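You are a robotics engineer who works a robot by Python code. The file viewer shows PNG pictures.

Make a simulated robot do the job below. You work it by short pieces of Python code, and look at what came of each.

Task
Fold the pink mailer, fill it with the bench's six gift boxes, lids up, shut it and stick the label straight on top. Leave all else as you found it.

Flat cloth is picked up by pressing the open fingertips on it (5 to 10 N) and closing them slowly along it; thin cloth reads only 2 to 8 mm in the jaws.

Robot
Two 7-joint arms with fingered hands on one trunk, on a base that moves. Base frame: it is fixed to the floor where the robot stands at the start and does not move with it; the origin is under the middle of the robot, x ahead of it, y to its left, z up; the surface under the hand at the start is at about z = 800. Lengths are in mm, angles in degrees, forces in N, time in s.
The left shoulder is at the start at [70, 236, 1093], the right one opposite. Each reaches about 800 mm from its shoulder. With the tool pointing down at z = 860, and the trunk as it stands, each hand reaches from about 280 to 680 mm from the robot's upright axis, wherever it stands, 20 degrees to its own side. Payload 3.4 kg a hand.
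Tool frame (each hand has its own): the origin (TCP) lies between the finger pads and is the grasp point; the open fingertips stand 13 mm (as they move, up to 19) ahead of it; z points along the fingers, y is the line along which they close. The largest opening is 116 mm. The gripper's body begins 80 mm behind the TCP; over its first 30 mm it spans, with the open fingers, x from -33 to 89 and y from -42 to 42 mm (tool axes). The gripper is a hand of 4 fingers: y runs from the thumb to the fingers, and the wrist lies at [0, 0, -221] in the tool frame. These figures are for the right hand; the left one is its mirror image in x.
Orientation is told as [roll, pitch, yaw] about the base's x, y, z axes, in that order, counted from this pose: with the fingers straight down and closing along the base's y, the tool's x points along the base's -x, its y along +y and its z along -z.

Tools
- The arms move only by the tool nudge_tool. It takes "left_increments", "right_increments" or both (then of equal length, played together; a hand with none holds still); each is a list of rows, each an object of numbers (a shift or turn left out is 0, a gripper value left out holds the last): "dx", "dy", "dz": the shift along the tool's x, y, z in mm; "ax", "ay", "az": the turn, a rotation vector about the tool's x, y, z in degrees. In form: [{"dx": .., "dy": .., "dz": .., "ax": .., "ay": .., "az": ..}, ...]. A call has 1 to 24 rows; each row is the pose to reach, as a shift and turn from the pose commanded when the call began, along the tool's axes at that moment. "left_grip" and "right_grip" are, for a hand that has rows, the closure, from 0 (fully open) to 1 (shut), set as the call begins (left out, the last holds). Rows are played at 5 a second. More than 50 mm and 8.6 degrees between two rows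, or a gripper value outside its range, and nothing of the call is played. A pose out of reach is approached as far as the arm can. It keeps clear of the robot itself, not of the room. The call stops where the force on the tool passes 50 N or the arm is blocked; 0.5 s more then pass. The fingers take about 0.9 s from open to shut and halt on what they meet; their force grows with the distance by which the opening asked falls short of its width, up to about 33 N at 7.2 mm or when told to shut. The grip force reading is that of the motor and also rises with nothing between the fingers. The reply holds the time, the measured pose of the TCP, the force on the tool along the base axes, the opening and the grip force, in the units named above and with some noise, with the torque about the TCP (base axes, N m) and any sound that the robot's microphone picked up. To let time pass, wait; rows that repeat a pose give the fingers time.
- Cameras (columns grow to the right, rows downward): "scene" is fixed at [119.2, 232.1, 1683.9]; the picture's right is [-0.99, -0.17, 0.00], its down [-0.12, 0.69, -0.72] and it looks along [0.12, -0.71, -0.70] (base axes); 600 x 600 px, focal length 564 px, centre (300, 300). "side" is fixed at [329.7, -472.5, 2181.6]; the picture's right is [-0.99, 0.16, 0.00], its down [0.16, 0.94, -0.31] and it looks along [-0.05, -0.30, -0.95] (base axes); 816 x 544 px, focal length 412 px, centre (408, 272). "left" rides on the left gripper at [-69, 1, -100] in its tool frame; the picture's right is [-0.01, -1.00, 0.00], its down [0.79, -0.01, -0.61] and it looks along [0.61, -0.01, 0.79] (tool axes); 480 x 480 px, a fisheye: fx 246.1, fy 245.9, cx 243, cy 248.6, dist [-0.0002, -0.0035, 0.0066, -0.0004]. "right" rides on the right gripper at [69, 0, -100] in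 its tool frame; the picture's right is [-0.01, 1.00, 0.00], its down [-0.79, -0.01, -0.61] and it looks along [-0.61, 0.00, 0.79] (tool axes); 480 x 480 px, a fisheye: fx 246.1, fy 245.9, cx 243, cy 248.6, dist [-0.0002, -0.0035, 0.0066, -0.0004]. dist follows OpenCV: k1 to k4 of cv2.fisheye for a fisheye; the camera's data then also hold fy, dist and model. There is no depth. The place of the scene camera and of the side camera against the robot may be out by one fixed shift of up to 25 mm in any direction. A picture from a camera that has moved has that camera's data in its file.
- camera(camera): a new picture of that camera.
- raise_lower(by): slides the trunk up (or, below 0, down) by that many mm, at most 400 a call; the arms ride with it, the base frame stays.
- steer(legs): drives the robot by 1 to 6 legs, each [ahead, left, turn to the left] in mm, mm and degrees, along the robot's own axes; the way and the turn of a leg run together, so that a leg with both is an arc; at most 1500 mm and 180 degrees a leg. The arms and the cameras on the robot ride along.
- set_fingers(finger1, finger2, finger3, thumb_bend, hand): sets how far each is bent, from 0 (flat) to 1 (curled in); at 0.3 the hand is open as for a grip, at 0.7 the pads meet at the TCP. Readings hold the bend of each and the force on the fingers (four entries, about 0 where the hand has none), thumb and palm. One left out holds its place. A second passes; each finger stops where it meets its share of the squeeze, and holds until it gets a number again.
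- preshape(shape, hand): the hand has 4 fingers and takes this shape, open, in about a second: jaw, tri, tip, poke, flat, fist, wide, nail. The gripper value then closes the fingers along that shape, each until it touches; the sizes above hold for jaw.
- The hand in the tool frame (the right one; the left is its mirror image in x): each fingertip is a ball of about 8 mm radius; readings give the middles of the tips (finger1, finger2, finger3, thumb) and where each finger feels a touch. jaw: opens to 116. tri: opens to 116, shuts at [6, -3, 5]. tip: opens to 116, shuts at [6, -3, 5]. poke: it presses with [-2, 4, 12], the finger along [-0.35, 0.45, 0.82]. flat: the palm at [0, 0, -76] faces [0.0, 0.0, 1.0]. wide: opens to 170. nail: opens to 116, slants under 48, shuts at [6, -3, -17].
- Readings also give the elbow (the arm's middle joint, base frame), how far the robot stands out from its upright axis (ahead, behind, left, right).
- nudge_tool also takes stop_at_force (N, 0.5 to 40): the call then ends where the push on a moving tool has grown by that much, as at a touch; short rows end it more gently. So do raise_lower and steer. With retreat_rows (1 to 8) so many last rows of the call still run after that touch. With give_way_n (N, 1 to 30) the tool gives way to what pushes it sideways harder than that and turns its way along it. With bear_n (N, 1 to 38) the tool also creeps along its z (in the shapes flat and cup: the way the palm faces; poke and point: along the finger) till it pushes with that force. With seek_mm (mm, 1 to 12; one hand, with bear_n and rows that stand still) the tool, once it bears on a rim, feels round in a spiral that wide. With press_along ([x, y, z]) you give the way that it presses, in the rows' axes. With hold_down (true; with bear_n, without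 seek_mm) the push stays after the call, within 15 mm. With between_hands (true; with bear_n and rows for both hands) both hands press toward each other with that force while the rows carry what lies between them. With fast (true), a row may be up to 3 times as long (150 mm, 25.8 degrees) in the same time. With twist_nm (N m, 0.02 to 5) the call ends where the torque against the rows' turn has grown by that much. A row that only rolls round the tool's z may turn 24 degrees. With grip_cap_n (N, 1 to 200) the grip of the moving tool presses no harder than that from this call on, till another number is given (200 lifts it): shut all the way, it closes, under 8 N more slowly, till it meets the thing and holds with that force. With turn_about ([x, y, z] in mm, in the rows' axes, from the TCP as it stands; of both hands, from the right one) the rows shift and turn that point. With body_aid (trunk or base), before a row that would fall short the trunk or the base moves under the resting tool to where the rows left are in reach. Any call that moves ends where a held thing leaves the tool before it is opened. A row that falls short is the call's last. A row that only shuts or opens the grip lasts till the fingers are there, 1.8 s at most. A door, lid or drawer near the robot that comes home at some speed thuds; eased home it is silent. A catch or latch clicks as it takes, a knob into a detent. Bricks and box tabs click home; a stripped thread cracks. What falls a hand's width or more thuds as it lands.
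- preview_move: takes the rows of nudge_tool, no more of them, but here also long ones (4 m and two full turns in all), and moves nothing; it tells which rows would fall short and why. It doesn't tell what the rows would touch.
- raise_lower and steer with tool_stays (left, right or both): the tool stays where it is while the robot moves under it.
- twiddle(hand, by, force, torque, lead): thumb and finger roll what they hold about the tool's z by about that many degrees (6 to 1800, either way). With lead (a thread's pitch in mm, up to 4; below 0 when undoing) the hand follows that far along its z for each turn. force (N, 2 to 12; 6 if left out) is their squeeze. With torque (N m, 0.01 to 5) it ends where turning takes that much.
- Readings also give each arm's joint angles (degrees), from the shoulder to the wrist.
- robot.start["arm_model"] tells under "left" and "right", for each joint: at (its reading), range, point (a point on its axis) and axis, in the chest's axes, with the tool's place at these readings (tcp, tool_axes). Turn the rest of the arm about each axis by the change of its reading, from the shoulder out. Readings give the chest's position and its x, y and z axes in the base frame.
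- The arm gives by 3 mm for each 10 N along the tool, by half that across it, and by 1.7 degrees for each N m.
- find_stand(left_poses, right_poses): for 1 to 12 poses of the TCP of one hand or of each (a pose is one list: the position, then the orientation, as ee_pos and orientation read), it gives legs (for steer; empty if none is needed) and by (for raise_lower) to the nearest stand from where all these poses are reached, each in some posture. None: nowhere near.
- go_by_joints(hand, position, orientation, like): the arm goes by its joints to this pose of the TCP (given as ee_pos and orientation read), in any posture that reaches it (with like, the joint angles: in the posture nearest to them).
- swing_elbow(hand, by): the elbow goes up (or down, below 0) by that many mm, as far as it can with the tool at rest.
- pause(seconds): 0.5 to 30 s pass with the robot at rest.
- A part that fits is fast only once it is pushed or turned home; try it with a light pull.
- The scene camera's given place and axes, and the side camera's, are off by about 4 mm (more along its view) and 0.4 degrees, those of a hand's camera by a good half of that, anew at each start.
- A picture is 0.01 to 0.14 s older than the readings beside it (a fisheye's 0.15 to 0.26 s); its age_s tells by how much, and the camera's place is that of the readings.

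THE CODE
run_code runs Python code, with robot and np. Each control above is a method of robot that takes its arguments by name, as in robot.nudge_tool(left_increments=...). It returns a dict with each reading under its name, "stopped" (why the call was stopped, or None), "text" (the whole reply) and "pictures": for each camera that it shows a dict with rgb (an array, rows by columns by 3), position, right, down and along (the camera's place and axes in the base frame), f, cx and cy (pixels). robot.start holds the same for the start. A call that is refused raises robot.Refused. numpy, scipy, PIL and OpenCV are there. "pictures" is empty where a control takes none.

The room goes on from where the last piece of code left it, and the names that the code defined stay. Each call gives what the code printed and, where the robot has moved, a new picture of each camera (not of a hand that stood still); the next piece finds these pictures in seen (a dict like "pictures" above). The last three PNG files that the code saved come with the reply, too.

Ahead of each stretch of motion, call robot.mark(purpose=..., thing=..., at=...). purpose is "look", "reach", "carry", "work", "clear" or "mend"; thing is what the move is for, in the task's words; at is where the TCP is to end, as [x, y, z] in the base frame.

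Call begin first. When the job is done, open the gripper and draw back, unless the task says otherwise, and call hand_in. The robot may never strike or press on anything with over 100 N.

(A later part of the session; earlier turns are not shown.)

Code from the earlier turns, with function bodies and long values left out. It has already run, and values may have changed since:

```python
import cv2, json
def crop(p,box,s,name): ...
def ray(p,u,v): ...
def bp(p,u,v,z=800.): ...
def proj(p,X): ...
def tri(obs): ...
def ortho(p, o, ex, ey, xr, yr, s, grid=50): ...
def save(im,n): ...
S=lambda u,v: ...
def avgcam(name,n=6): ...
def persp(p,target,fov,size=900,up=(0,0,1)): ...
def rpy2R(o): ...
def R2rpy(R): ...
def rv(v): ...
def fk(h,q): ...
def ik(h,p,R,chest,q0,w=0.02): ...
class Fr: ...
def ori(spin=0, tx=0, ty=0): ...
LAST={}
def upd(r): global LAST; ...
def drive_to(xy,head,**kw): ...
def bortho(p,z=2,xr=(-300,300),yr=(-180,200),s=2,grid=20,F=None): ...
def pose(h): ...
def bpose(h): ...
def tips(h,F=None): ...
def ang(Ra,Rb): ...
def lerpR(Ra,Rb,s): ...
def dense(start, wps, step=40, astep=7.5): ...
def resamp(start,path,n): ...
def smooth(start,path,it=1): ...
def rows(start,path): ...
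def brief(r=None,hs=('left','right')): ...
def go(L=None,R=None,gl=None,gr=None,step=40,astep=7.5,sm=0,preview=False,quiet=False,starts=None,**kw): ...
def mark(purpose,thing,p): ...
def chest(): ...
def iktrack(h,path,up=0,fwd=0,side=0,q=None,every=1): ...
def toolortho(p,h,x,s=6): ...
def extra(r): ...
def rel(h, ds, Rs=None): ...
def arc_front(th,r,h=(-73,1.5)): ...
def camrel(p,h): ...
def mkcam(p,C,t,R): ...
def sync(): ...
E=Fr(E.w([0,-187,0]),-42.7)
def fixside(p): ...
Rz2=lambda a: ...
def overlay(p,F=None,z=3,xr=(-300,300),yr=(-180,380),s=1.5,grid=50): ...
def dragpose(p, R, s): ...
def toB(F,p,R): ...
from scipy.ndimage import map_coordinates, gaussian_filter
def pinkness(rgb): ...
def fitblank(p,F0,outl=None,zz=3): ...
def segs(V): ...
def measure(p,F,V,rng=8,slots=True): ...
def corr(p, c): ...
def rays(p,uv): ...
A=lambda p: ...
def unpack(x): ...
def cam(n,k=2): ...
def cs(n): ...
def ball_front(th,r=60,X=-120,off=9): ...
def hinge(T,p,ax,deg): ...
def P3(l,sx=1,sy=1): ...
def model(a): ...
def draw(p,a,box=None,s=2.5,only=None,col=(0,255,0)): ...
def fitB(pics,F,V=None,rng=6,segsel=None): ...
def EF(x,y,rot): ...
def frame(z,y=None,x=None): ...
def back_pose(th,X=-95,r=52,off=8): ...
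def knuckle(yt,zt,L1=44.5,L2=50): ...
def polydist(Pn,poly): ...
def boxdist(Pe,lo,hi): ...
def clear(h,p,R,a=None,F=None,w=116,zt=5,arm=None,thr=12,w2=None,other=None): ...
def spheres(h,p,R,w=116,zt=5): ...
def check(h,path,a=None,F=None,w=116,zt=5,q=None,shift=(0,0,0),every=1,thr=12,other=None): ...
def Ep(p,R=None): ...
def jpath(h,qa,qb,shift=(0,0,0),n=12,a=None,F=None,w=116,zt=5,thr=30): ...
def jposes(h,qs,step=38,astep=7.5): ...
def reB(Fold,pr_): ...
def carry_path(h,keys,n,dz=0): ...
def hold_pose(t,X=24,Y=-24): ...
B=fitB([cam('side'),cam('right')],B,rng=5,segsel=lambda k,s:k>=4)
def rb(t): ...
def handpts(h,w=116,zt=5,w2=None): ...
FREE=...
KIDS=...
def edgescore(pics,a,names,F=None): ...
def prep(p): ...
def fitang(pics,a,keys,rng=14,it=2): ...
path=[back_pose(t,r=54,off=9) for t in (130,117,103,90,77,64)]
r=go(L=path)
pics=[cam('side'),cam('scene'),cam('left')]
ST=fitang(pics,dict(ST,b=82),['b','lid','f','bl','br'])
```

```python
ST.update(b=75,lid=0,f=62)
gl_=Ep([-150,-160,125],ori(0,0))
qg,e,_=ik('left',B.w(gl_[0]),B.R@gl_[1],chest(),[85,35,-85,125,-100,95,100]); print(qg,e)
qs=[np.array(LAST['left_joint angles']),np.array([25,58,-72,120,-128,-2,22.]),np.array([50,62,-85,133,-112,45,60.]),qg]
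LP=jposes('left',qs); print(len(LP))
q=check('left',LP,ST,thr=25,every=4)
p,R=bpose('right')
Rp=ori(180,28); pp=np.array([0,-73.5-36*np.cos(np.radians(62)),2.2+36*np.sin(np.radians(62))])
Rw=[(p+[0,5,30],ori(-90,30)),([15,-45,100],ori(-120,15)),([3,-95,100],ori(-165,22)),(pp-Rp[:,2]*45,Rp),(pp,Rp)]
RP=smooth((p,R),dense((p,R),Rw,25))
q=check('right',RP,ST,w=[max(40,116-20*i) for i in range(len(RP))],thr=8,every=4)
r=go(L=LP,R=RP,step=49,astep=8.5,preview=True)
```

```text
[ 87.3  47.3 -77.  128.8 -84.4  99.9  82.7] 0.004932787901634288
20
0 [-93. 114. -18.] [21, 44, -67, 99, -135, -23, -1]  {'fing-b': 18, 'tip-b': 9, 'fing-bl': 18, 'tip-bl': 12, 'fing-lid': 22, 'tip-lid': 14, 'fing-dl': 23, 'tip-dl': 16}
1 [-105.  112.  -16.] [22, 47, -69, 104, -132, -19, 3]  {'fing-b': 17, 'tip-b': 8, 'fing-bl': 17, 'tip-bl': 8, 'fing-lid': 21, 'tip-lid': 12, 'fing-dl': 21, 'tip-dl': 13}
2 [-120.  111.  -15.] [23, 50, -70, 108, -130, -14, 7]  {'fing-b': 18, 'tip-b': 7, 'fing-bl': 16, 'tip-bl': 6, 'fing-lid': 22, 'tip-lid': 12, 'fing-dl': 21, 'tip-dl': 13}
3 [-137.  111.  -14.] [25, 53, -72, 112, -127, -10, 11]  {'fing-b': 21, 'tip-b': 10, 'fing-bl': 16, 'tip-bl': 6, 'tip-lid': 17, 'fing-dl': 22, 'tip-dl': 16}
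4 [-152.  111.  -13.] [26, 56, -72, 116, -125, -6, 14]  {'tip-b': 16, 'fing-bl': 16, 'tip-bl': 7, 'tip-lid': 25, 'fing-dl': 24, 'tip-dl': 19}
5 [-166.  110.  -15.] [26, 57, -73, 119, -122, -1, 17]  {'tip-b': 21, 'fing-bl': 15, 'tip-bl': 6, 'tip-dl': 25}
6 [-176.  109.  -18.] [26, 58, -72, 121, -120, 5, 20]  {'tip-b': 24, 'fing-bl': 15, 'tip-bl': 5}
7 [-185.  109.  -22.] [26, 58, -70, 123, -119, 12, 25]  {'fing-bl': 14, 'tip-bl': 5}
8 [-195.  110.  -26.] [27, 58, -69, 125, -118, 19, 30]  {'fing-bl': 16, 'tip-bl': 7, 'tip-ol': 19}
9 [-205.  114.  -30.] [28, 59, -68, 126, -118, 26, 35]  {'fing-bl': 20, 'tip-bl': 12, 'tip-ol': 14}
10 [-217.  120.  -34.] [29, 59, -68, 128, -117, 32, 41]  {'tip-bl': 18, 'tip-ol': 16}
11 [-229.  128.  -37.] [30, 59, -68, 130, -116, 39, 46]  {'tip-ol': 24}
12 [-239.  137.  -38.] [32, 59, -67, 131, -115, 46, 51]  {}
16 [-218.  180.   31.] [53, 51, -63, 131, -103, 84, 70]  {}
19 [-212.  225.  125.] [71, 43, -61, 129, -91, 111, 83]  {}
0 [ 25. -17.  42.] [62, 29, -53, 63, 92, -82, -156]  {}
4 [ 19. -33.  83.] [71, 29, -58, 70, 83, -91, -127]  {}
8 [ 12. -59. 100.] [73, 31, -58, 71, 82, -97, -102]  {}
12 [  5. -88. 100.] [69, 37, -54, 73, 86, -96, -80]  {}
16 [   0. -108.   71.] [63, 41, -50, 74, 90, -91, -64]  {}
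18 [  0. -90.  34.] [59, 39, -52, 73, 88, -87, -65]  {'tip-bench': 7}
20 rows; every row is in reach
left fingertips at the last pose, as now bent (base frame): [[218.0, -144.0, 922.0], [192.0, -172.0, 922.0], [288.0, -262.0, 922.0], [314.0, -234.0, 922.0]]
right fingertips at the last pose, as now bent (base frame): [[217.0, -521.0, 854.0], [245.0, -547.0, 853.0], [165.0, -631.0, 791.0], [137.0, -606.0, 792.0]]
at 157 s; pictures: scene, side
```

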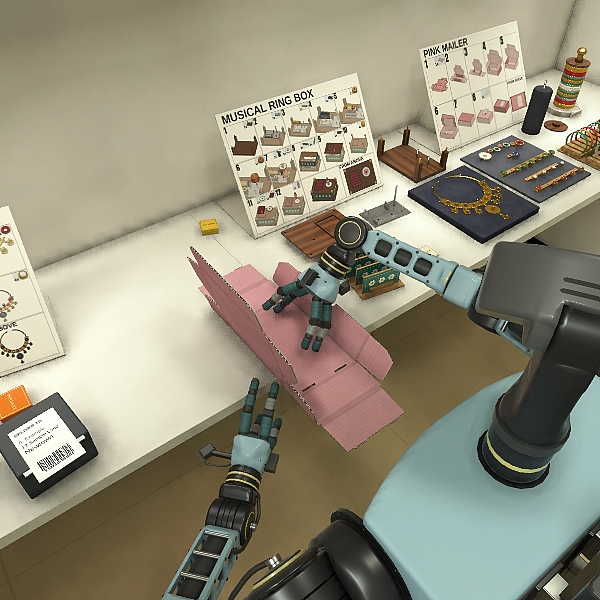

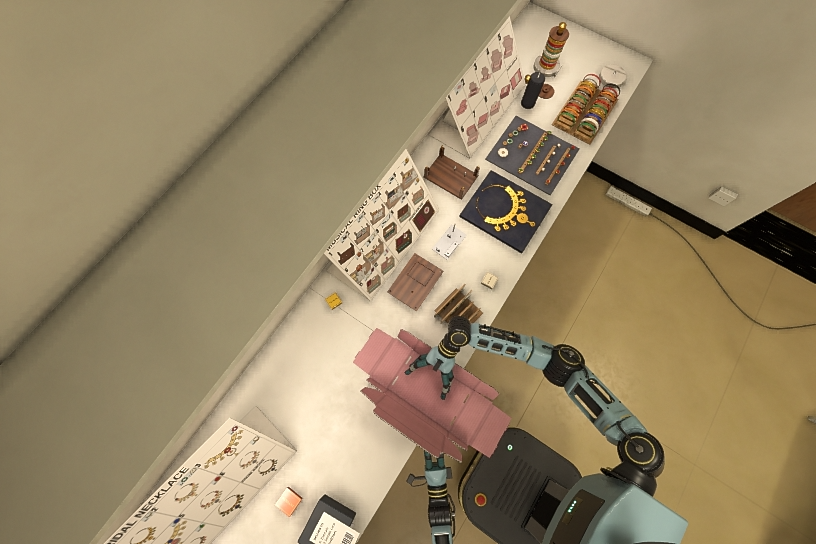

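```python
LP2=[(p_+np.array([0,16*np.interp(i,[-1,1,11,16],[0,1,1,0]),0]),R_) for i,(p_,R_) in enumerate(LP)]
RPr=resamp(bpose('right'),RP,len(LP2))
mark('reach','pink mailer front wall',pp)
r=go(L=LP2[:3],R=RPr[:3],step=49,astep=8.5,quiet=True)
r=go(L=LP2[3:],R=RPr[3:],step=49,astep=8.5,gr=0.7)
r=upd(robot.nudge_tool(right_increments=[{}],right_grip=1.0,grip_cap_n=18)); extra(r); brief(r,['right'])
B=fitB([cam('side'),cam('right')],B,rng=5,segsel=lambda k,s:k in(4,5,6) or k>=14)
e=E.l(B.o); keys=[(e[0],e[1],B.head-E.head),(55,48,65),(22,44,40),(5,34,15),(2,27,0)]
path=carry_path('right',keys,18,2)
q=check('right',path,None,w=2,every=6,thr=8,other=spheres('left',*bpose('left')))
for k in keys: print(k,clear('left',*bpose('left'),ST,EF(*k),thr=30))
```

```text
left p [-212.1  226.4  126. ] z [0.0, 0.0, -1.0] x [0.01, -1.0, -0.0] F [-0.6 -0.1 -0.1] w 115.8 gf 0.2 ff [0.1, 0.1, 0.0, 0.0, 0.0, 0.0] q [85, 48, -74, 130, -85, 101, 83]
right p [ -0.7 -89.8  34.4] z [-0.01, 0.47, -0.88] x [-1.0, -0.0, 0.01] F [ 0.7 -0.4 -0.3] w 34.5 gf 0.1 ff [0.0, 0.1, 0.1, 0.0, 0.0, 0.0] q [59, 40, -52, 74, 88, -87, -64]
  >> right_touch: [[19.1, 2.3, 4.1], [-18.7, 1.9, 5.1], [-18.7, -1.1, 4.8], [18.2, -1.0, 6.0]]
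right p [ -0.7 -89.7  34.3] z [-0.01, 0.47, -0.88] x [-1.0, -0.0, 0.01] F [ 0.4 -0.3  0.2] w 0.0 gf 17.9 ff [5.5, 7.9, 6.7, 0.0, 6.8, 0.0] q [59, 40, -52, 74, 88, -87, -64]
fit 114 0.41 E [77.3 51.5  0. ] 89.06
0 [ -8. -88.  35.] [58, 41, -52, 78, 88, -86, -60]  {}
6 [-55. -43.  36.] [49, 50, -52, 108, 73, -74, -12]  {}
12 [-101.   38.   36.] [47, 34, -59, 122, 40, -91, 47]  {}
17 [-116.   76.   34.] [48, 19, -65, 117, 27, -106, 71]  {}
(np.float64(77.32866703846001), np.float64(51.46753145988997), np.float64(89.06124575193715)) {}
(55, 48, 65) {}
(22, 44, 40) {}
(5, 34, 15) {}
(2, 27, 0) {}
at 165 s; pictures: scene, right, left, side
```

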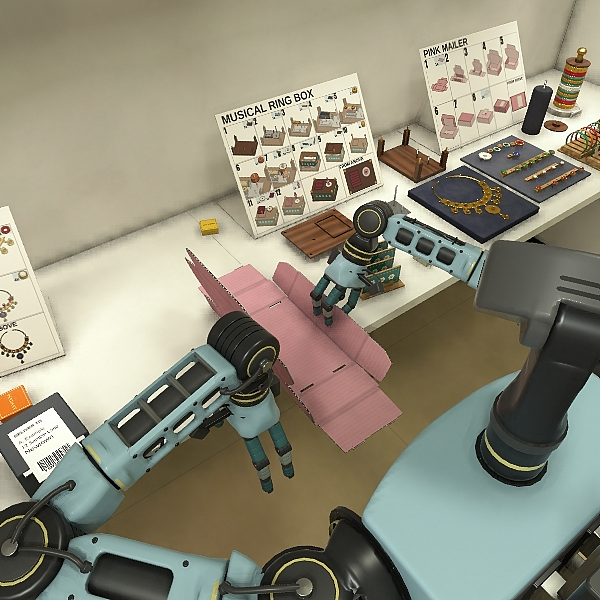

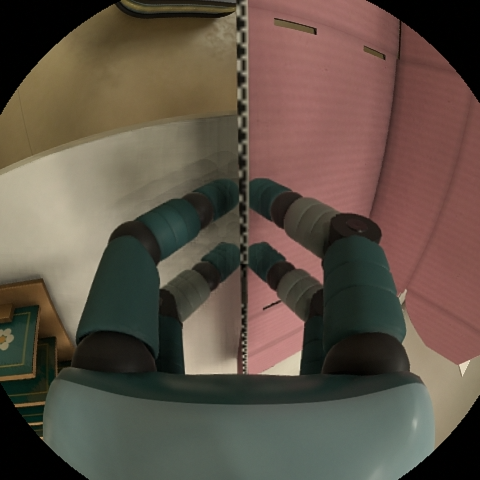

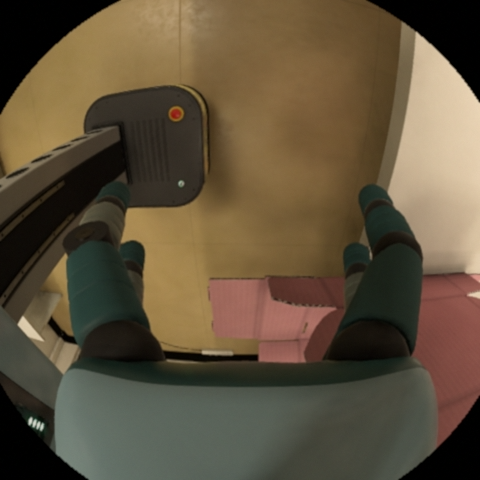

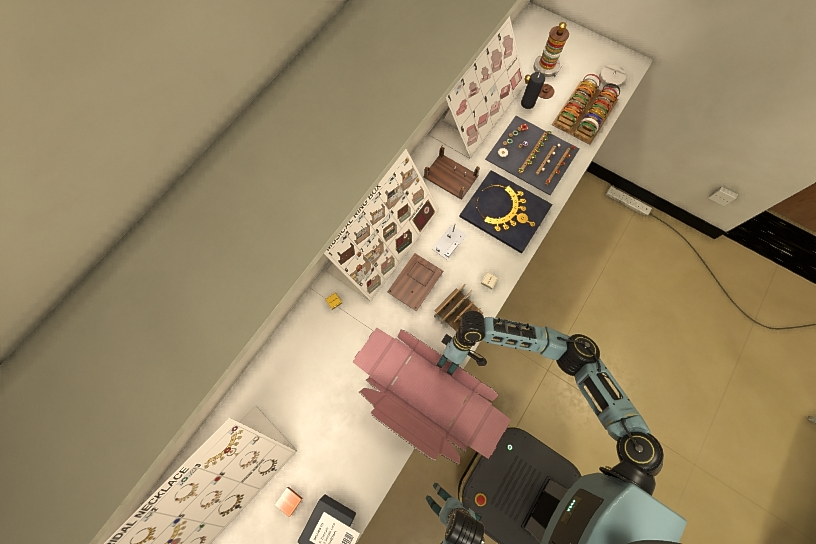

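```python
keys=[(e[0],e[1],B.head-E.head),(50,48,65),(14,44,40),(-3,34,15),(-3,27,0)]
path=carry_path('right',keys,18,2)
mark('carry','pink mailer',path[-1][0])
r=go(R=path,step=49,astep=8.5)
pics=[cam('side'),cam('scene'),cam('left'),cam('right')]
sel=lambda k,s:k in(4,5,6) or k>=14
B=fitB(pics,EF(*keys[-1]),rng=7,segsel=sel)
ST=fitang(pics,ST,['b','f','fl','fr','bl','br'])
save(draw(pics[1],ST,(110,170,390,450),3.5),'b.png'); save(draw(pics[0],ST,(320,320,480,520),5),'a.png'); brief()
```

```text
>> right_touch: [[18.9, 3.3, 4.4], [-19.2, 2.5, 5.1], [-18.9, -0.3, 3.7], [17.9, 0.0, 4.6]]
right p [-117.1   81.4   33.1] z [0.47, 0.01, -0.88] x [-0.02, 1.0, 0.0] F [ 0.2  0.5 -0.7] w 0.0 gf 18.0 ff [15.8, 18.4, 16.5, 0.0, 17.6, 0.0] q [49, 19, -66, 117, 28, -106, 72]
fit 170 0.49 E [-4.5 26.7  0. ] 0.47
{'b': 72.5, 'f': 65.0, 'fl': -6.0, 'fr': -7.0, 'bl': 0.5, 'br': 0.5}
left p [-149.4 -186.7  125. ] z [-0.0, 0.0, -1.0] x [1.0, -0.01, -0.0] F [ 0.5  0.8 -0.2] w 115.8 gf 0.0 ff [0.0, 0.1, 0.1, 0.0, 0.0, 0.1] q [85, 48, -74, 130, -85, 101, 83]
right p [ -2.2 -91.   33.1] z [0.0, 0.47, -0.88] x [-1.0, 0.0, 0.0] F [-0.5  0.2 -0.7] w 0.0 gf 18.0 ff [15.8, 18.4, 16.5, 0.0, 17.6, 0.0] q [49, 19, -66, 117, 28, -106, 72]
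at 169 s; pictures: scene, right, side, b.png, a.png
```

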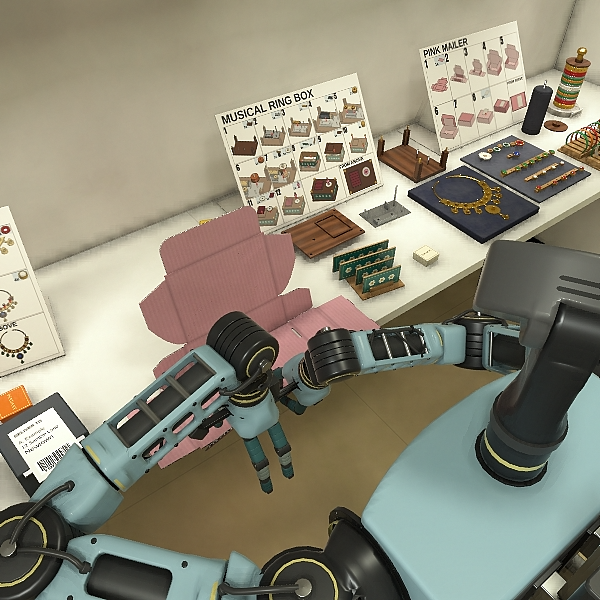

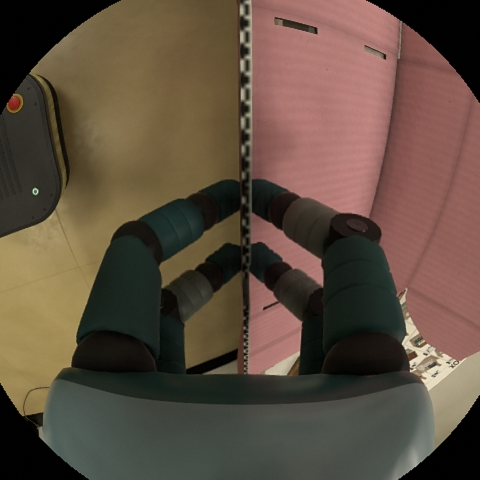

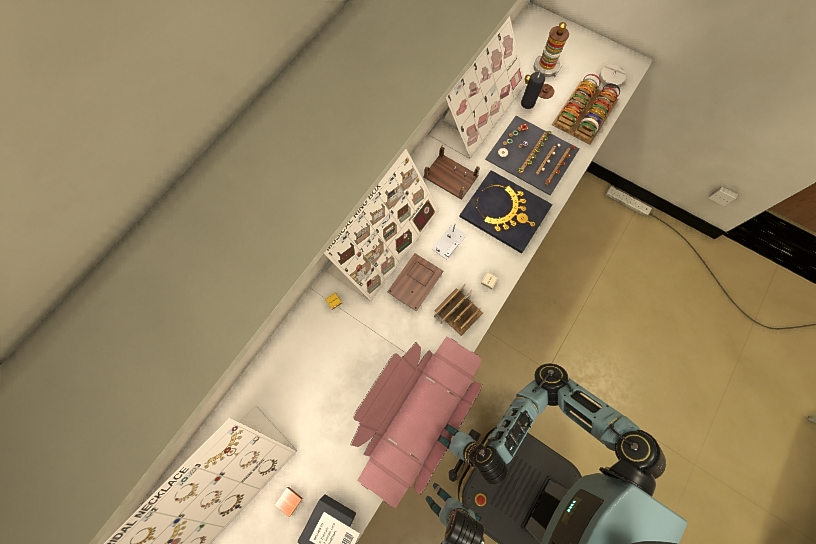

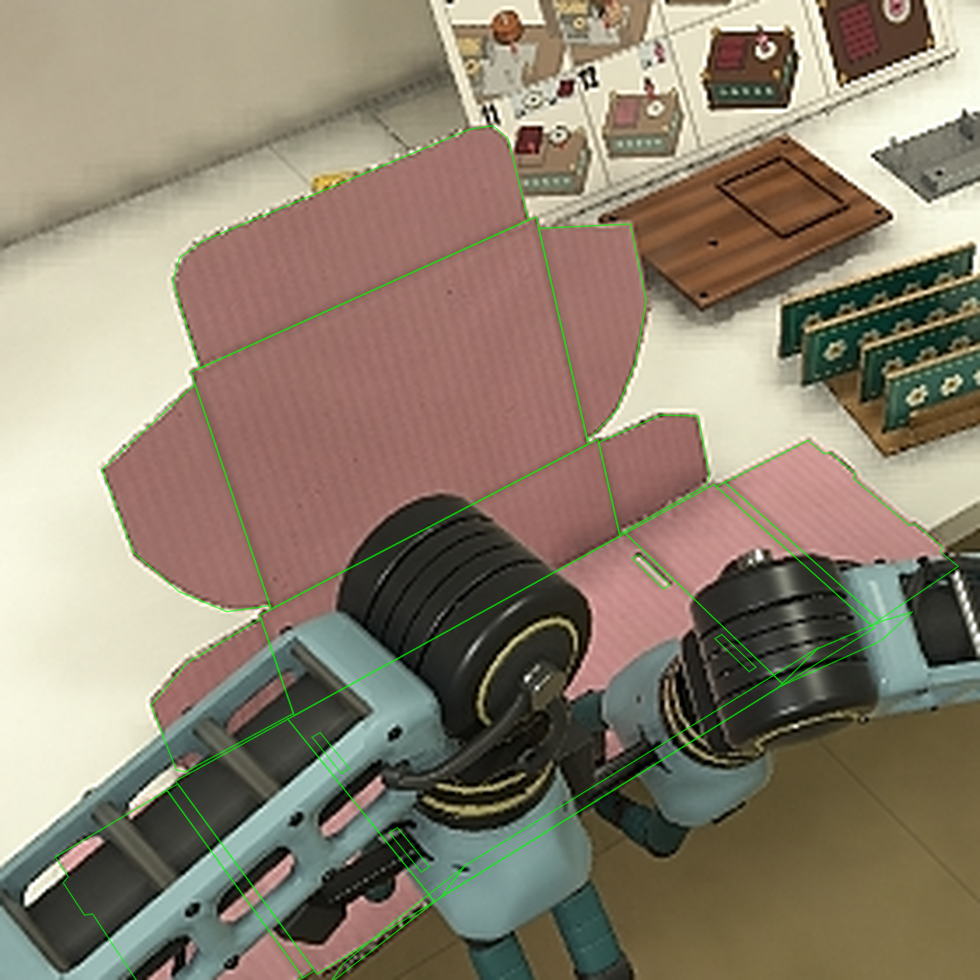

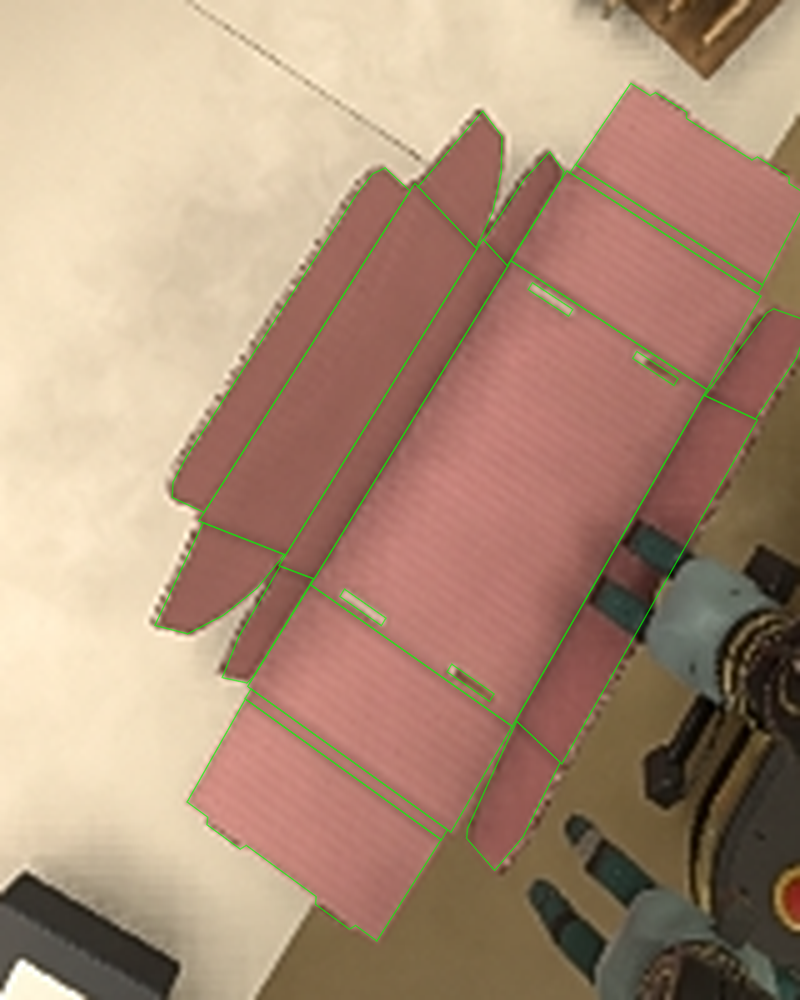

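```python
p,R=bpose('right')
SH=(0,90,0); fw=B.R.T@E.R@np.array(SH,float)
Ah=np.array([112,8,13.]); Hh=np.array([-28,-43,13.5])
Rw=[(p-R[:,2]*52,R),([50,-115,112],ori(215,12)),(Ah+[0,0,95]-fw,ori(-90))]
Lw=[([-120,-180,125],ori(0),6),(Hh+[0,-14,85]-fw,ori(0),12)]
RP=smooth((p,R),dense((p,R),Rw,30)); LP=resamp(bpose('left'),dense(bpose('left'),Lw),len(RP))
q=np.array(LAST['right_joint angles'],float)
for i in range(0,len(RP),2): print(i,clear('right',*RP[i],ST,w=35 if i<4 else 116,thr=15,other=spheres('left',*LP[i])))
qr=check('right',RP,None,every=5); ql=check('left',LP,ST,every=8)
print('after drive')
qr=check('right',[(Ah+[0,0,z],ori(-90)) for z in (95,0)],ST,q=qr,shift=SH,other=spheres('left',Hh,ori(0)))
ql=check('left',[(Hh+[0,y,z],ori(0)) for y,z in ((-14,85),(-14,45),(-6,20),(0,0))],[dict(ST,f=f) for f in (65,65,70,86)],q=ql,shift=SH)
```

```text
0 {'tip-f': 13}
2 {}
4 {}
6 {}
8 {}
10 {}
12 {}
14 {}
0 [  -2. -103.   56.] [50, 18, -65, 120, 30, -110, 73]  {}
5 [  33. -115.  101.] [60, 24, -59, 121, 55, -113, 52]  {}
10 [  73. -103.  110.] [66, 31, -58, 114, 70, -111, 14]  {}
15 [111. -82. 108.] [69, 34, -59, 104, 77, -111, -29]  {}
0 [-145. -186.  125.] [85, 46, -75, 129, -86, 101, 84]  {}
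8 [ -95. -171.  118.] [85, 35, -77, 121, -88, 101, 87]  {}
15 [ -29. -147.   98.] [85, 21, -81, 107, -92, 98, 87]  {}
after drive
0 [112.   8. 108.] [69, 34, -59, 104, 77, -111, -29]  {}
1 [112.   8.  13.] [60, 36, -66, 103, 68, -100, -32]  {'fing-bench': 10, 'tip-bench': -1, 'fing-base': 9, 'tip-base': -3, 'fing-or': 9, 'tip-or': -3, 'fing-sr': 11, 'tip-sr': 0, 'tip-ir': 5}
0 [-28. -57.  98.] [85, 21, -81, 107, -92, 98, 87]  {}
1 [-28. -57.  58.] [82, 21, -85, 107, -97, 95, 87]  {'fing-f': 9}
2 [-28. -49.  34.] [80, 21, -87, 105, -100, 92, 85]  {'knuck-f': 3, 'fing-f': 1}
3 [-28. -43.  14.] [78, 21, -88, 103, -102, 90, 83]  {'fing-bench': 11, 'tip-bench': -1, 'fing-base': 9, 'tip-base': -2, 'knuck-f': 0}
at 169 s; pictures: none, as the robot has not moved
```

```python
def drive_by(dx,dy,dh=0,**kw):
    x,y,h=LAST['robot x, y, heading']; r=drive_to(np.array([x,y])+(E.R@np.array([dx,dy,0.]))[:2],h+dh,**kw); extra(r); return r
mark('reach','pink mailer',Ah)
r=upd(robot.nudge_tool(right_increments=[{}],right_grip=0.7))
r=go(L=LP[:4],R=RP[:4],quiet=True)
r=go(L=LP[4:],R=RP[4:],gr=0,step=49,astep=8.5)
r=drive_by(0,90); brief()
pics=[cam('side'),cam('scene'),cam('left'),cam('right')]
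B=fitB(pics,B,rng=6,segsel=sel); ST=fitang(pics,ST,['b','f'])
r=go(R=[(Ah+[0,0,7],ori(-90))],L=[(Hh+[0,-15,62],ori(0))],step=35,quiet=True)
r=upd(robot.nudge_tool(right_increments=[{'dz':6},{'dz':9},{'dz':9},{'dz':9}],bear_n=12,hold_down=True)); extra(r); brief()
save(draw(cam('left'),ST,None,2),'a.png')
```

```text
left p [ -26.  -148.2   98.1] z [0.0, -0.0, -1.0] x [1.0, -0.0, 0.0] F [-0.1 -0.3  0.3] w 115.8 gf 0.0 ff [0.0, 0.1, 0.1, 0.0, 0.1, 0.1] q [85, 21, -81, 108, -92, 98, 87]
right p [111.4 -80.8 107.5] z [0.0, -0.01, -1.0] x [0.0, -1.0, 0.01] F [-1.4  0.4  0.4] w 116.3 gf 0.0 ff [0.0, 0.0, 0.0, 0.0, 0.1, 0.0] q [81, 38, -73, 104, 86, -103, -27]
left p [-27.2 -57.9  98.8] z [0.0, -0.0, -1.0] x [1.0, -0.0, 0.0] F [-0.3 -0.1 -0.3] w 115.8 gf 0.0 ff [0.0, 0.1, 0.0, 0.0, 0.0, 0.0] q [85, 21, -81, 108, -92, 98, 87]
right p [111.2   9.7 108. ] z [0.0, -0.01, -1.0] x [0.0, -1.0, 0.01] F [ 0.9  0.5 -0.1] w 116.3 gf 0.1 ff [0.0, 0.0, 0.0, 0.0, 0.1, 0.1] q [81, 38, -73, 104, 86, -103, -27]
fit 173 0.5 E [-3.8 26.7  0. ] 0.38
{'b': 72.0, 'f': 64.5}
  >> right_touch: [[19.1, 66.9, 8.8], [-19.1, 66.6, 9.7], [-19.5, -66.7, 10.1], [18.7, -67.6, 9.6]]
left p [-26.8 -59.   74.3] z [0.0, -0.0, -1.0] x [1.0, 0.0, 0.0] F [0.3 0.6 0. ] w 115.8 gf 0.0 ff [0.1, 0.0, 0.0, 0.0, 0.0, 0.0] q [82, 22, -83, 108, -95, 96, 87]
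right p [110.5   9.1  13.5] z [0.0, 0.01, -1.0] x [0.0, -1.0, -0.01] F [-0.1  1.3 14.8] w 114.1 gf 0.0 ff [3.9, 3.2, 5.2, 0.0, 2.7, 0.0] q [71, 38, -79, 103, 75, -92, -28]
at 180 s; pictures: scene, right, left, side, a.png
```

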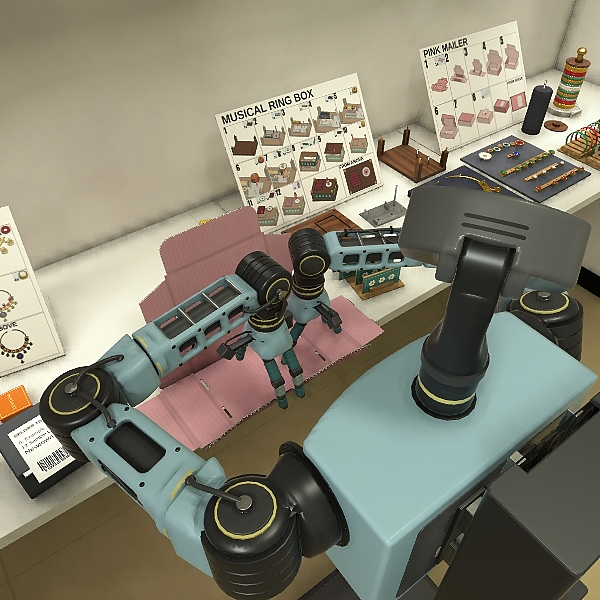

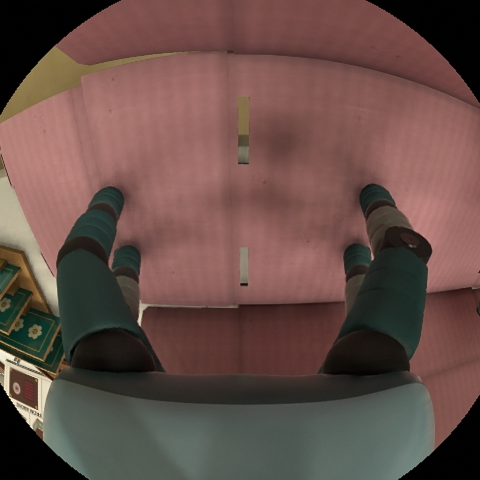

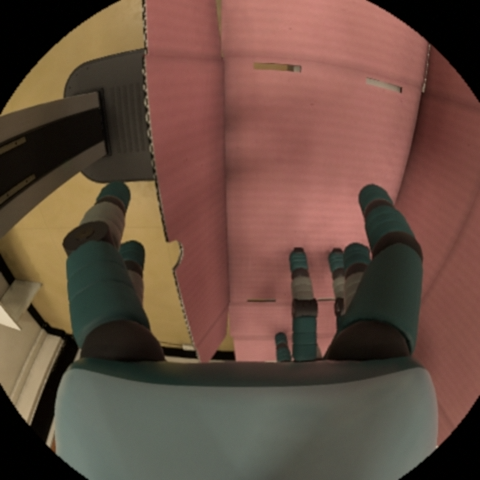

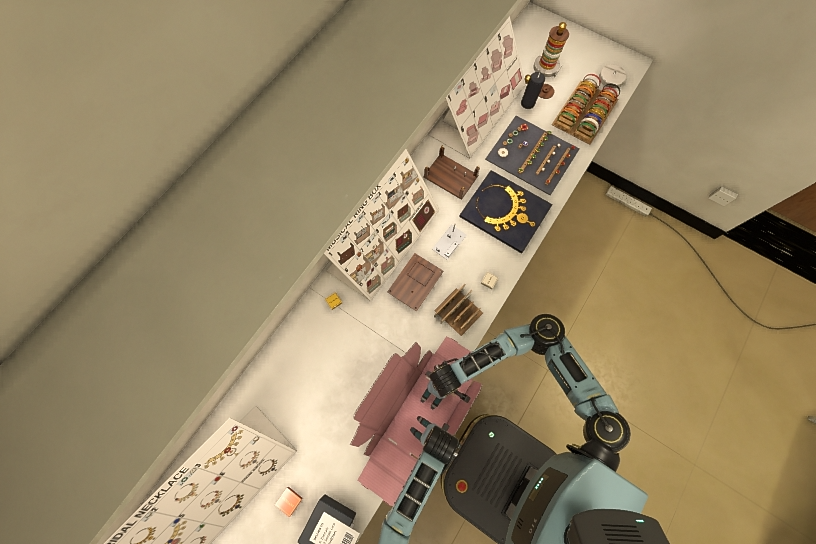

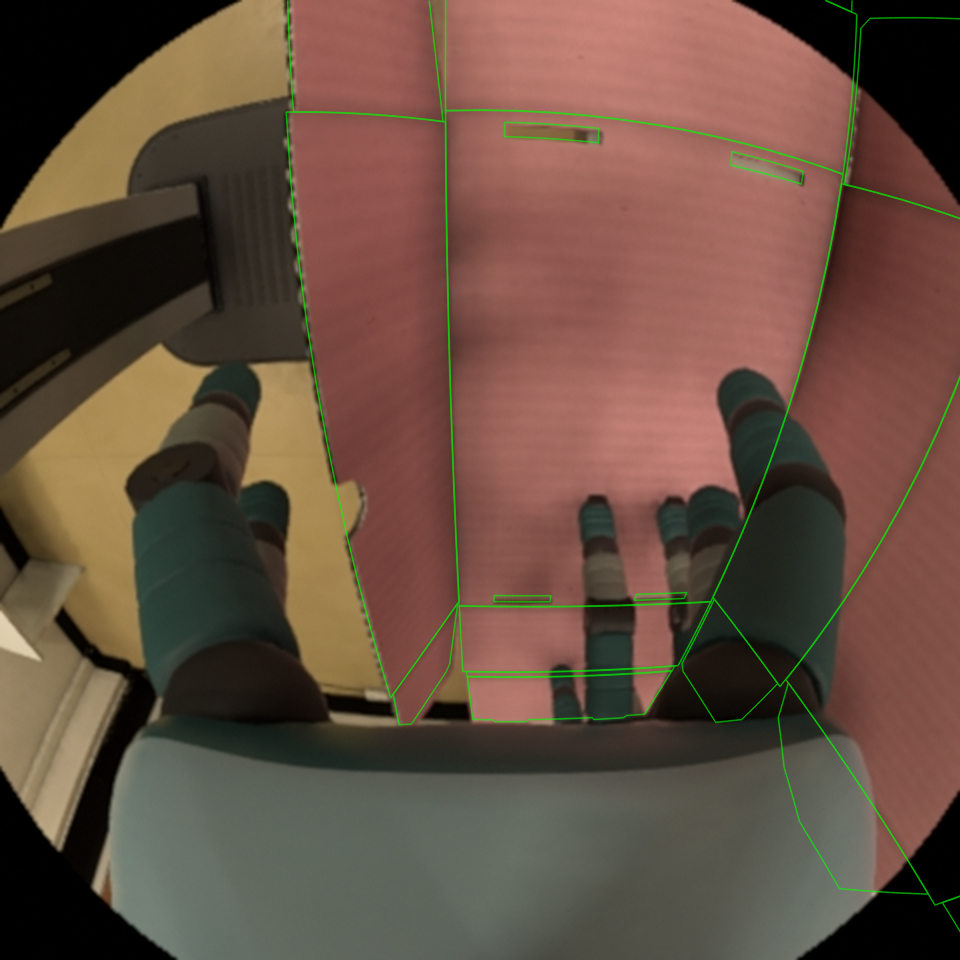

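```python
import inspect
print(ST)
for h in ('left','right'):
    p,R=bpose(h); print(h,p.round(1)); print(R.round(3))
print(LAST.keys())
```

```text
{'f': 64.5, 'fl': -6.0, 'fr': -7.0, 'b': 72.0, 'lid': 0, 'bl': 0.5, 'br': 0.5}
left [-26.8 -59.   74.3]
[[ 1.  0.  0.]
 [ 0. -1. -0.]
 [ 0.  0. -1.]]
right [110.5   9.1  13.5]
[[ 0. -1.  0.]
 [-1. -0.  0.]
 [-0. -0. -1.]]
dict_keys(['stopped', 'text', 't', 'left_ee_pos', 'left_orientation', 'left_force', 'left_torque', 'left_gripper_width', 'left_finger_force', 'left_shape', 'left_bend', 'left_finger forces', 'left_fingertips', 'left_joint angles', 'left_elbow', 'right_ee_pos', 'right_orientation', 'right_force', 'right_torque', 'right_gripper_width', 'right_finger_force', 'right_shape', 'right_bend', 'right_finger forces', 'right_fingertips', 'right_joint angles', 'right_elbow', 'trunk travel left (down, up)', 'robot x, y, heading', 'stands out', 'chest position', 'chest axes', 'arm_model', "left joints allow a turn about the tool's z of", "right joints allow a turn about the tool's z of", 'left_mean force', 'left_still pressing with', 'left_touch', 'right_mean force', 'right_touch', 'right_still pressing with'])
at 180 s; pictures: none, as the robot has not moved
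```

```python
ps=cam('scene'); pd=cam('side'); pl=cam('left'); pr=cam('right')
from PIL import Image
save(np.array(Image.fromarray(ps['rgb'].astype(np.uint8)).resize((1200,1200),Image.LANCZOS)),'a.png')
save(np.array(Image.fromarray(pd['rgb'].astype(np.uint8)).resize((1632,1088),Image.LANCZOS)),'b.png')
save(np.array(Image.fromarray(np.hstack([pl['rgb'],pr['rgb']]).astype(np.uint8)).resize((1600,800),Image.LANCZOS)),'c.png')
```

```text
at 180 s; pictures: a.png, b.png, c.png
```

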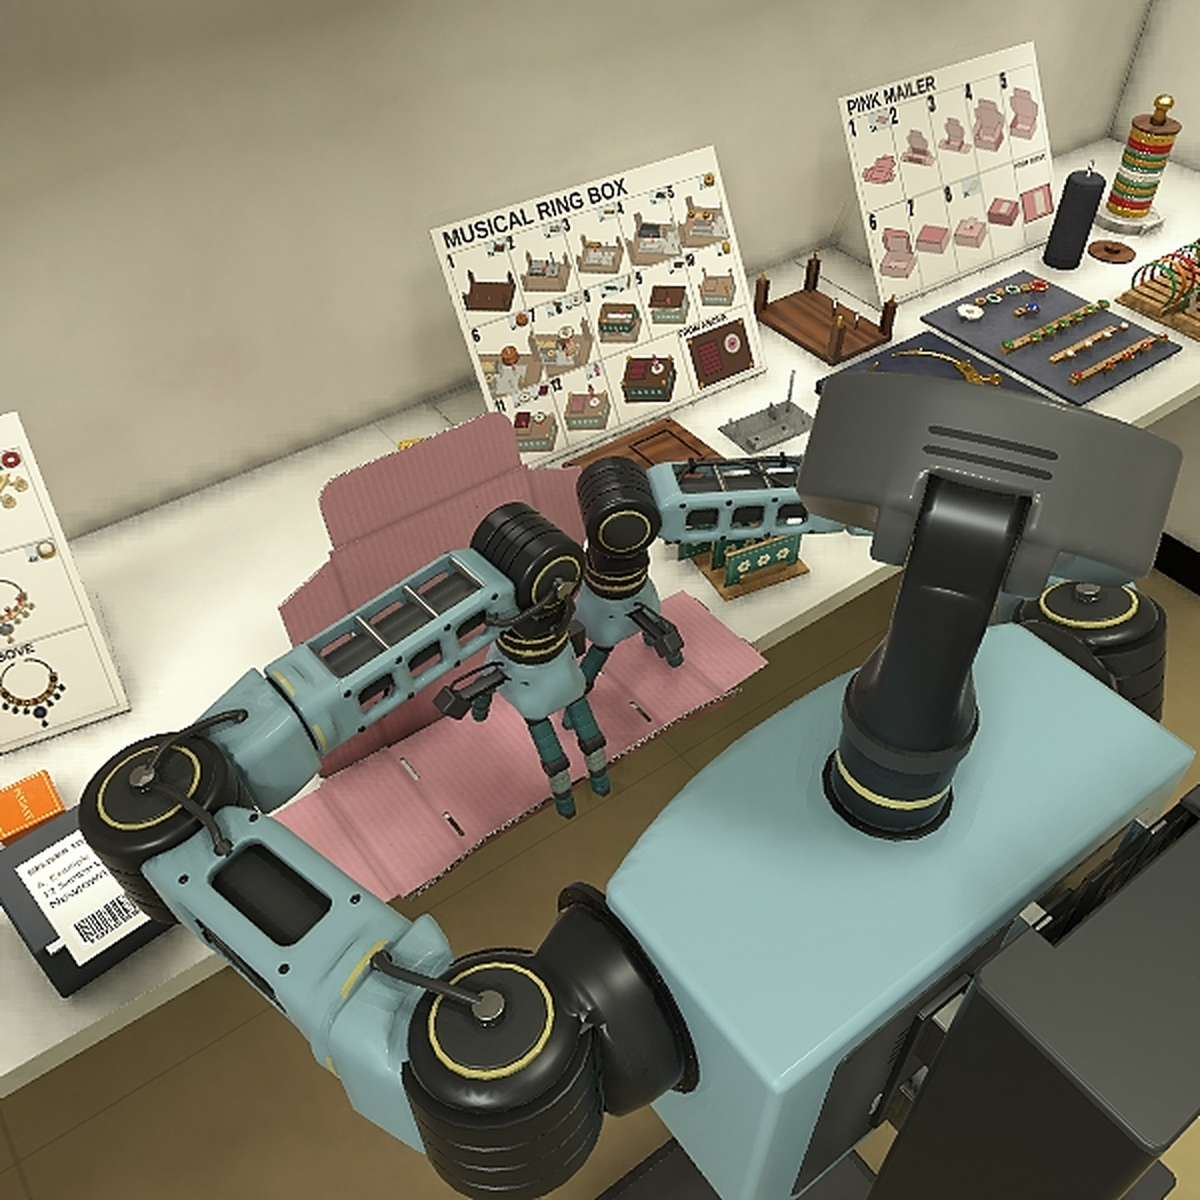

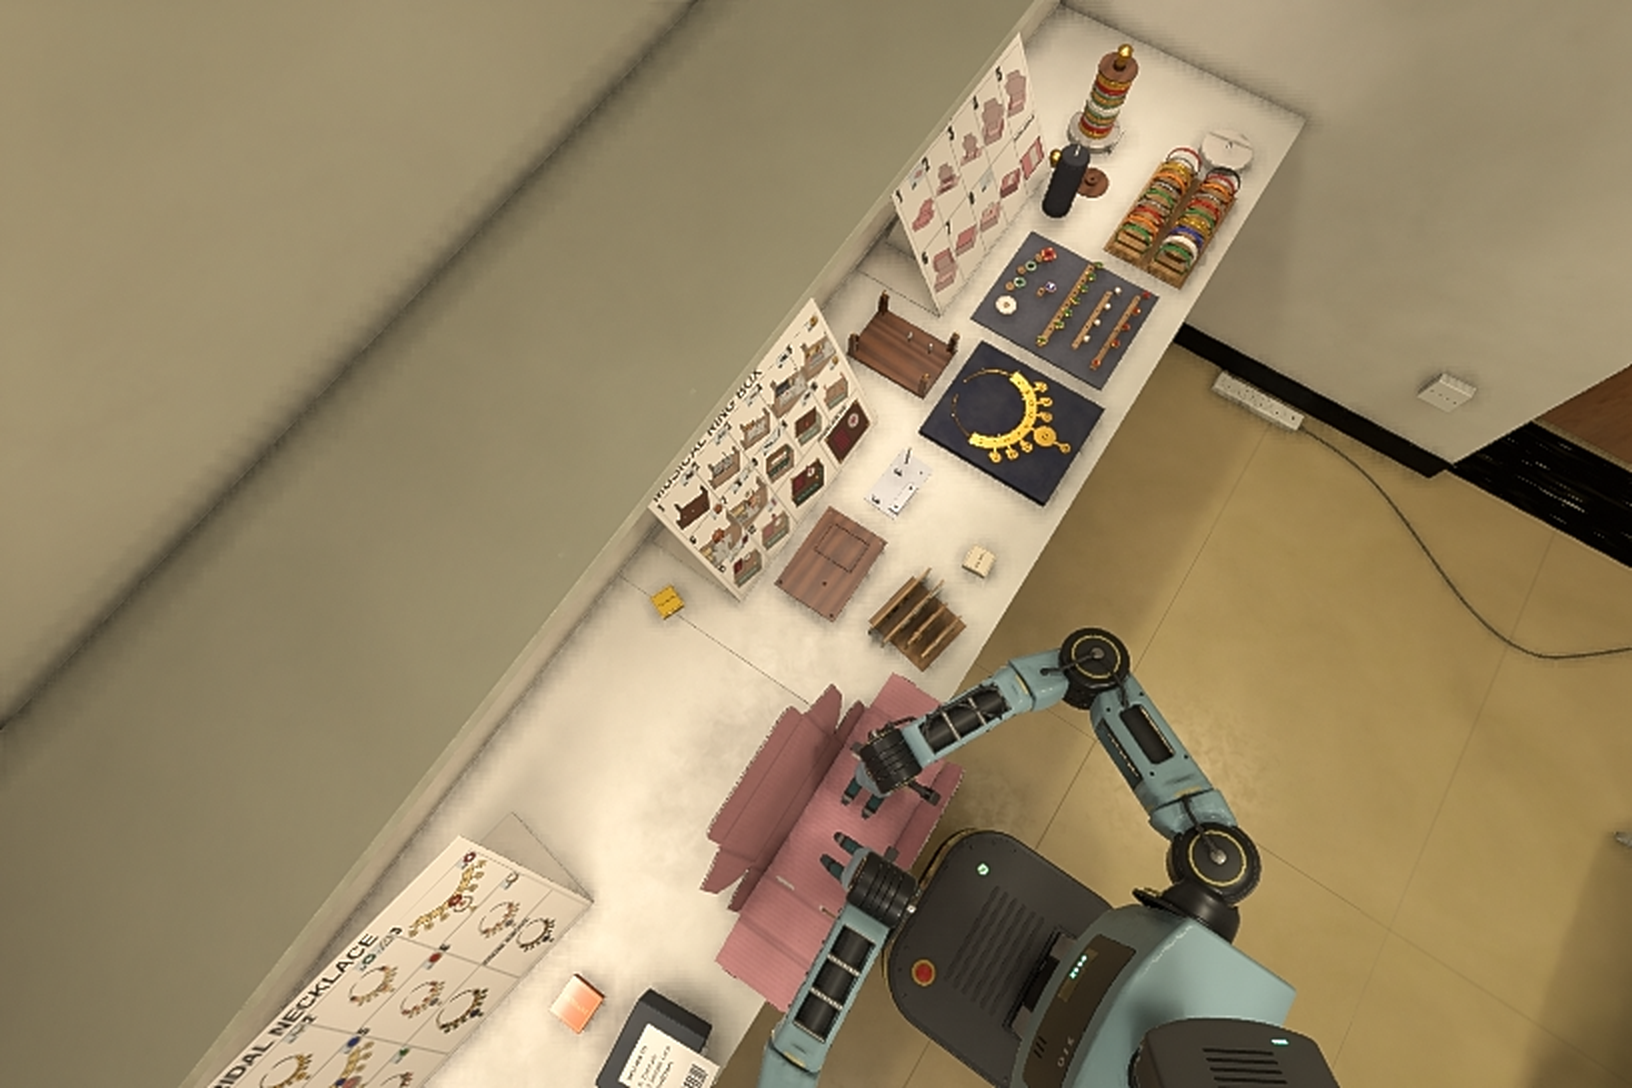

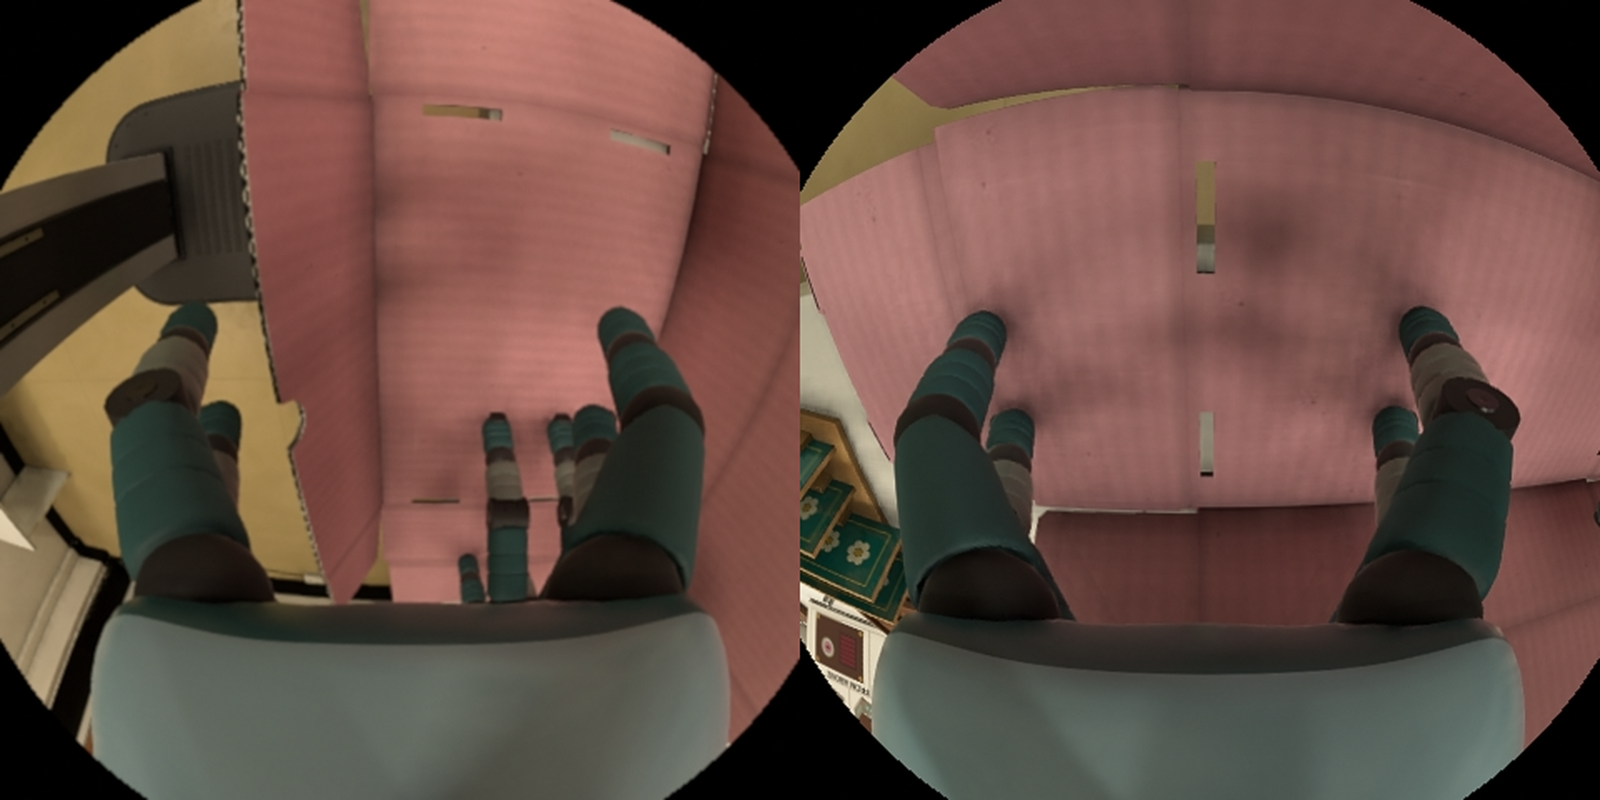

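```python
Hh=np.array([-28,-43,13.5])
mark('work','pink mailer: stand the front wall up and hold the base',Hh)
r=go(L=[(Hh+[0,-14,45],ori(0)),(Hh+[0,-6,20],ori(0),12),(Hh+[0,0,3],ori(0),8)],stop_at_force=15)
print(r['text'])
pl=cam('left'); pr=cam('right'); ps=cam('scene'); pd=cam('side')
a=fitang([pl,pr,ps,pd],dict(ST,f=80),['f','fl','fr','b'])
save(np.hstack([draw(pl,a,s=1.7),draw(pr,a,s=1.7)]),'a.png')
```

```text
>> left_touch: [[-18.9, 39.1, -49.6], [18.3, 39.2, -50.1], -, -]
  >> right_touch: [[18.5, 66.3, 11.2], [-18.8, 66.2, 11.0], [-18.4, -66.4, 11.2], [19.2, -65.8, 11.7]]
left p [-28.8 -41.3  19.7] z [-0.0, -0.0, -1.0] x [1.0, 0.0, -0.0] F [ 0.4 -1.5  3.2] w 115.5 gf 0.1 ff [1.5, 1.5, 0.1, 0.0, 0.0, 0.1] q [78, 21, -88, 104, -101, 91, 83]
t: 182.6
left_ee_pos: [279.6, -388.9, 819.7]
left_orientation: [0.1, -0.2, 47.7]
left_force: [-1.4, 0.7, 3.2]
left_torque: [0.05, 0.08, 0.01]
left_gripper_width: 115.5
left_finger_force: 0.1
left_shape: nail
left_bend: [0.3, 0.29, 0.3, 0.3]
left_finger forces: [1.5, 1.5, 0.1, 0.0, 0.0, 0.1]
left_fingertips: [[-18.9, 66.5, 5.0], [18.5, 67.3, 3.9], [18.9, -66.1, 4.7], [-19.2, -65.8, 4.5]]
left_touch: [[-18.9, 39.1, -49.6], [18.3, 39.2, -50.1], -, -]
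left_joint angles: [78.0, 21.3, -87.8, 103.6, -101.4, 90.7, 83.3]
left_elbow: [432.6, -125.1, 1042.0]
right_ee_pos: [222.8, -525.8, 813.9]
right_orientation: [0.0, -0.2, -42.2]
right_force: [1.2, -0.5, 11.4]
right_still pressing with: 12
right_torque: [0.02, -0.06, 0.01]
right_gripper_width: 114.9
right_finger_force: 0.1
right_shape: jaw
right_bend: [0.3, 0.3, 0.3, 0.31]
right_finger forces: [3.2, 2.8, 2.9, 0.1, 2.5, 0.1]
right_fingertips: [[18.5, 65.8, 3.4], [-18.7, 65.9, 4.3], [-19.0, -66.3, 5.4], [18.6, -66.5, 3.6]]
right_touch: [[18.5, 66.3, 11.2], [-18.8, 66.2, 11.0], [-18.4, -66.4, 11.2], [19.2, -65.8, 11.7]]
right_joint angles: [71.1, 38.4, -78.7, 103.3, 75.3, -92.6, -28.4]
right_elbow: [-74.4, -598.9, 1029.9]
left joints allow a turn about the tool's z of: [250.0, -90.0]
trunk travel left (down, up): [-605.0, 335.0]
robot x, y, heading: [-18.5, -121.1, -43.7]
stands out: [502.0, 263.0, 362.0, 451.0]
chest position: [-19.0, -122.2, 1098.9]
chest axes: [[0.7236, -0.6902, -0.0012], [0.6902, 0.7236, 0.0001], [0.0008, -0.001, 1.0]]
{'f': 86.5, 'fl': -6.5, 'fr': -6.0, 'b': 72.0}
at 183 s; pictures: scene, left, side, a.png
```

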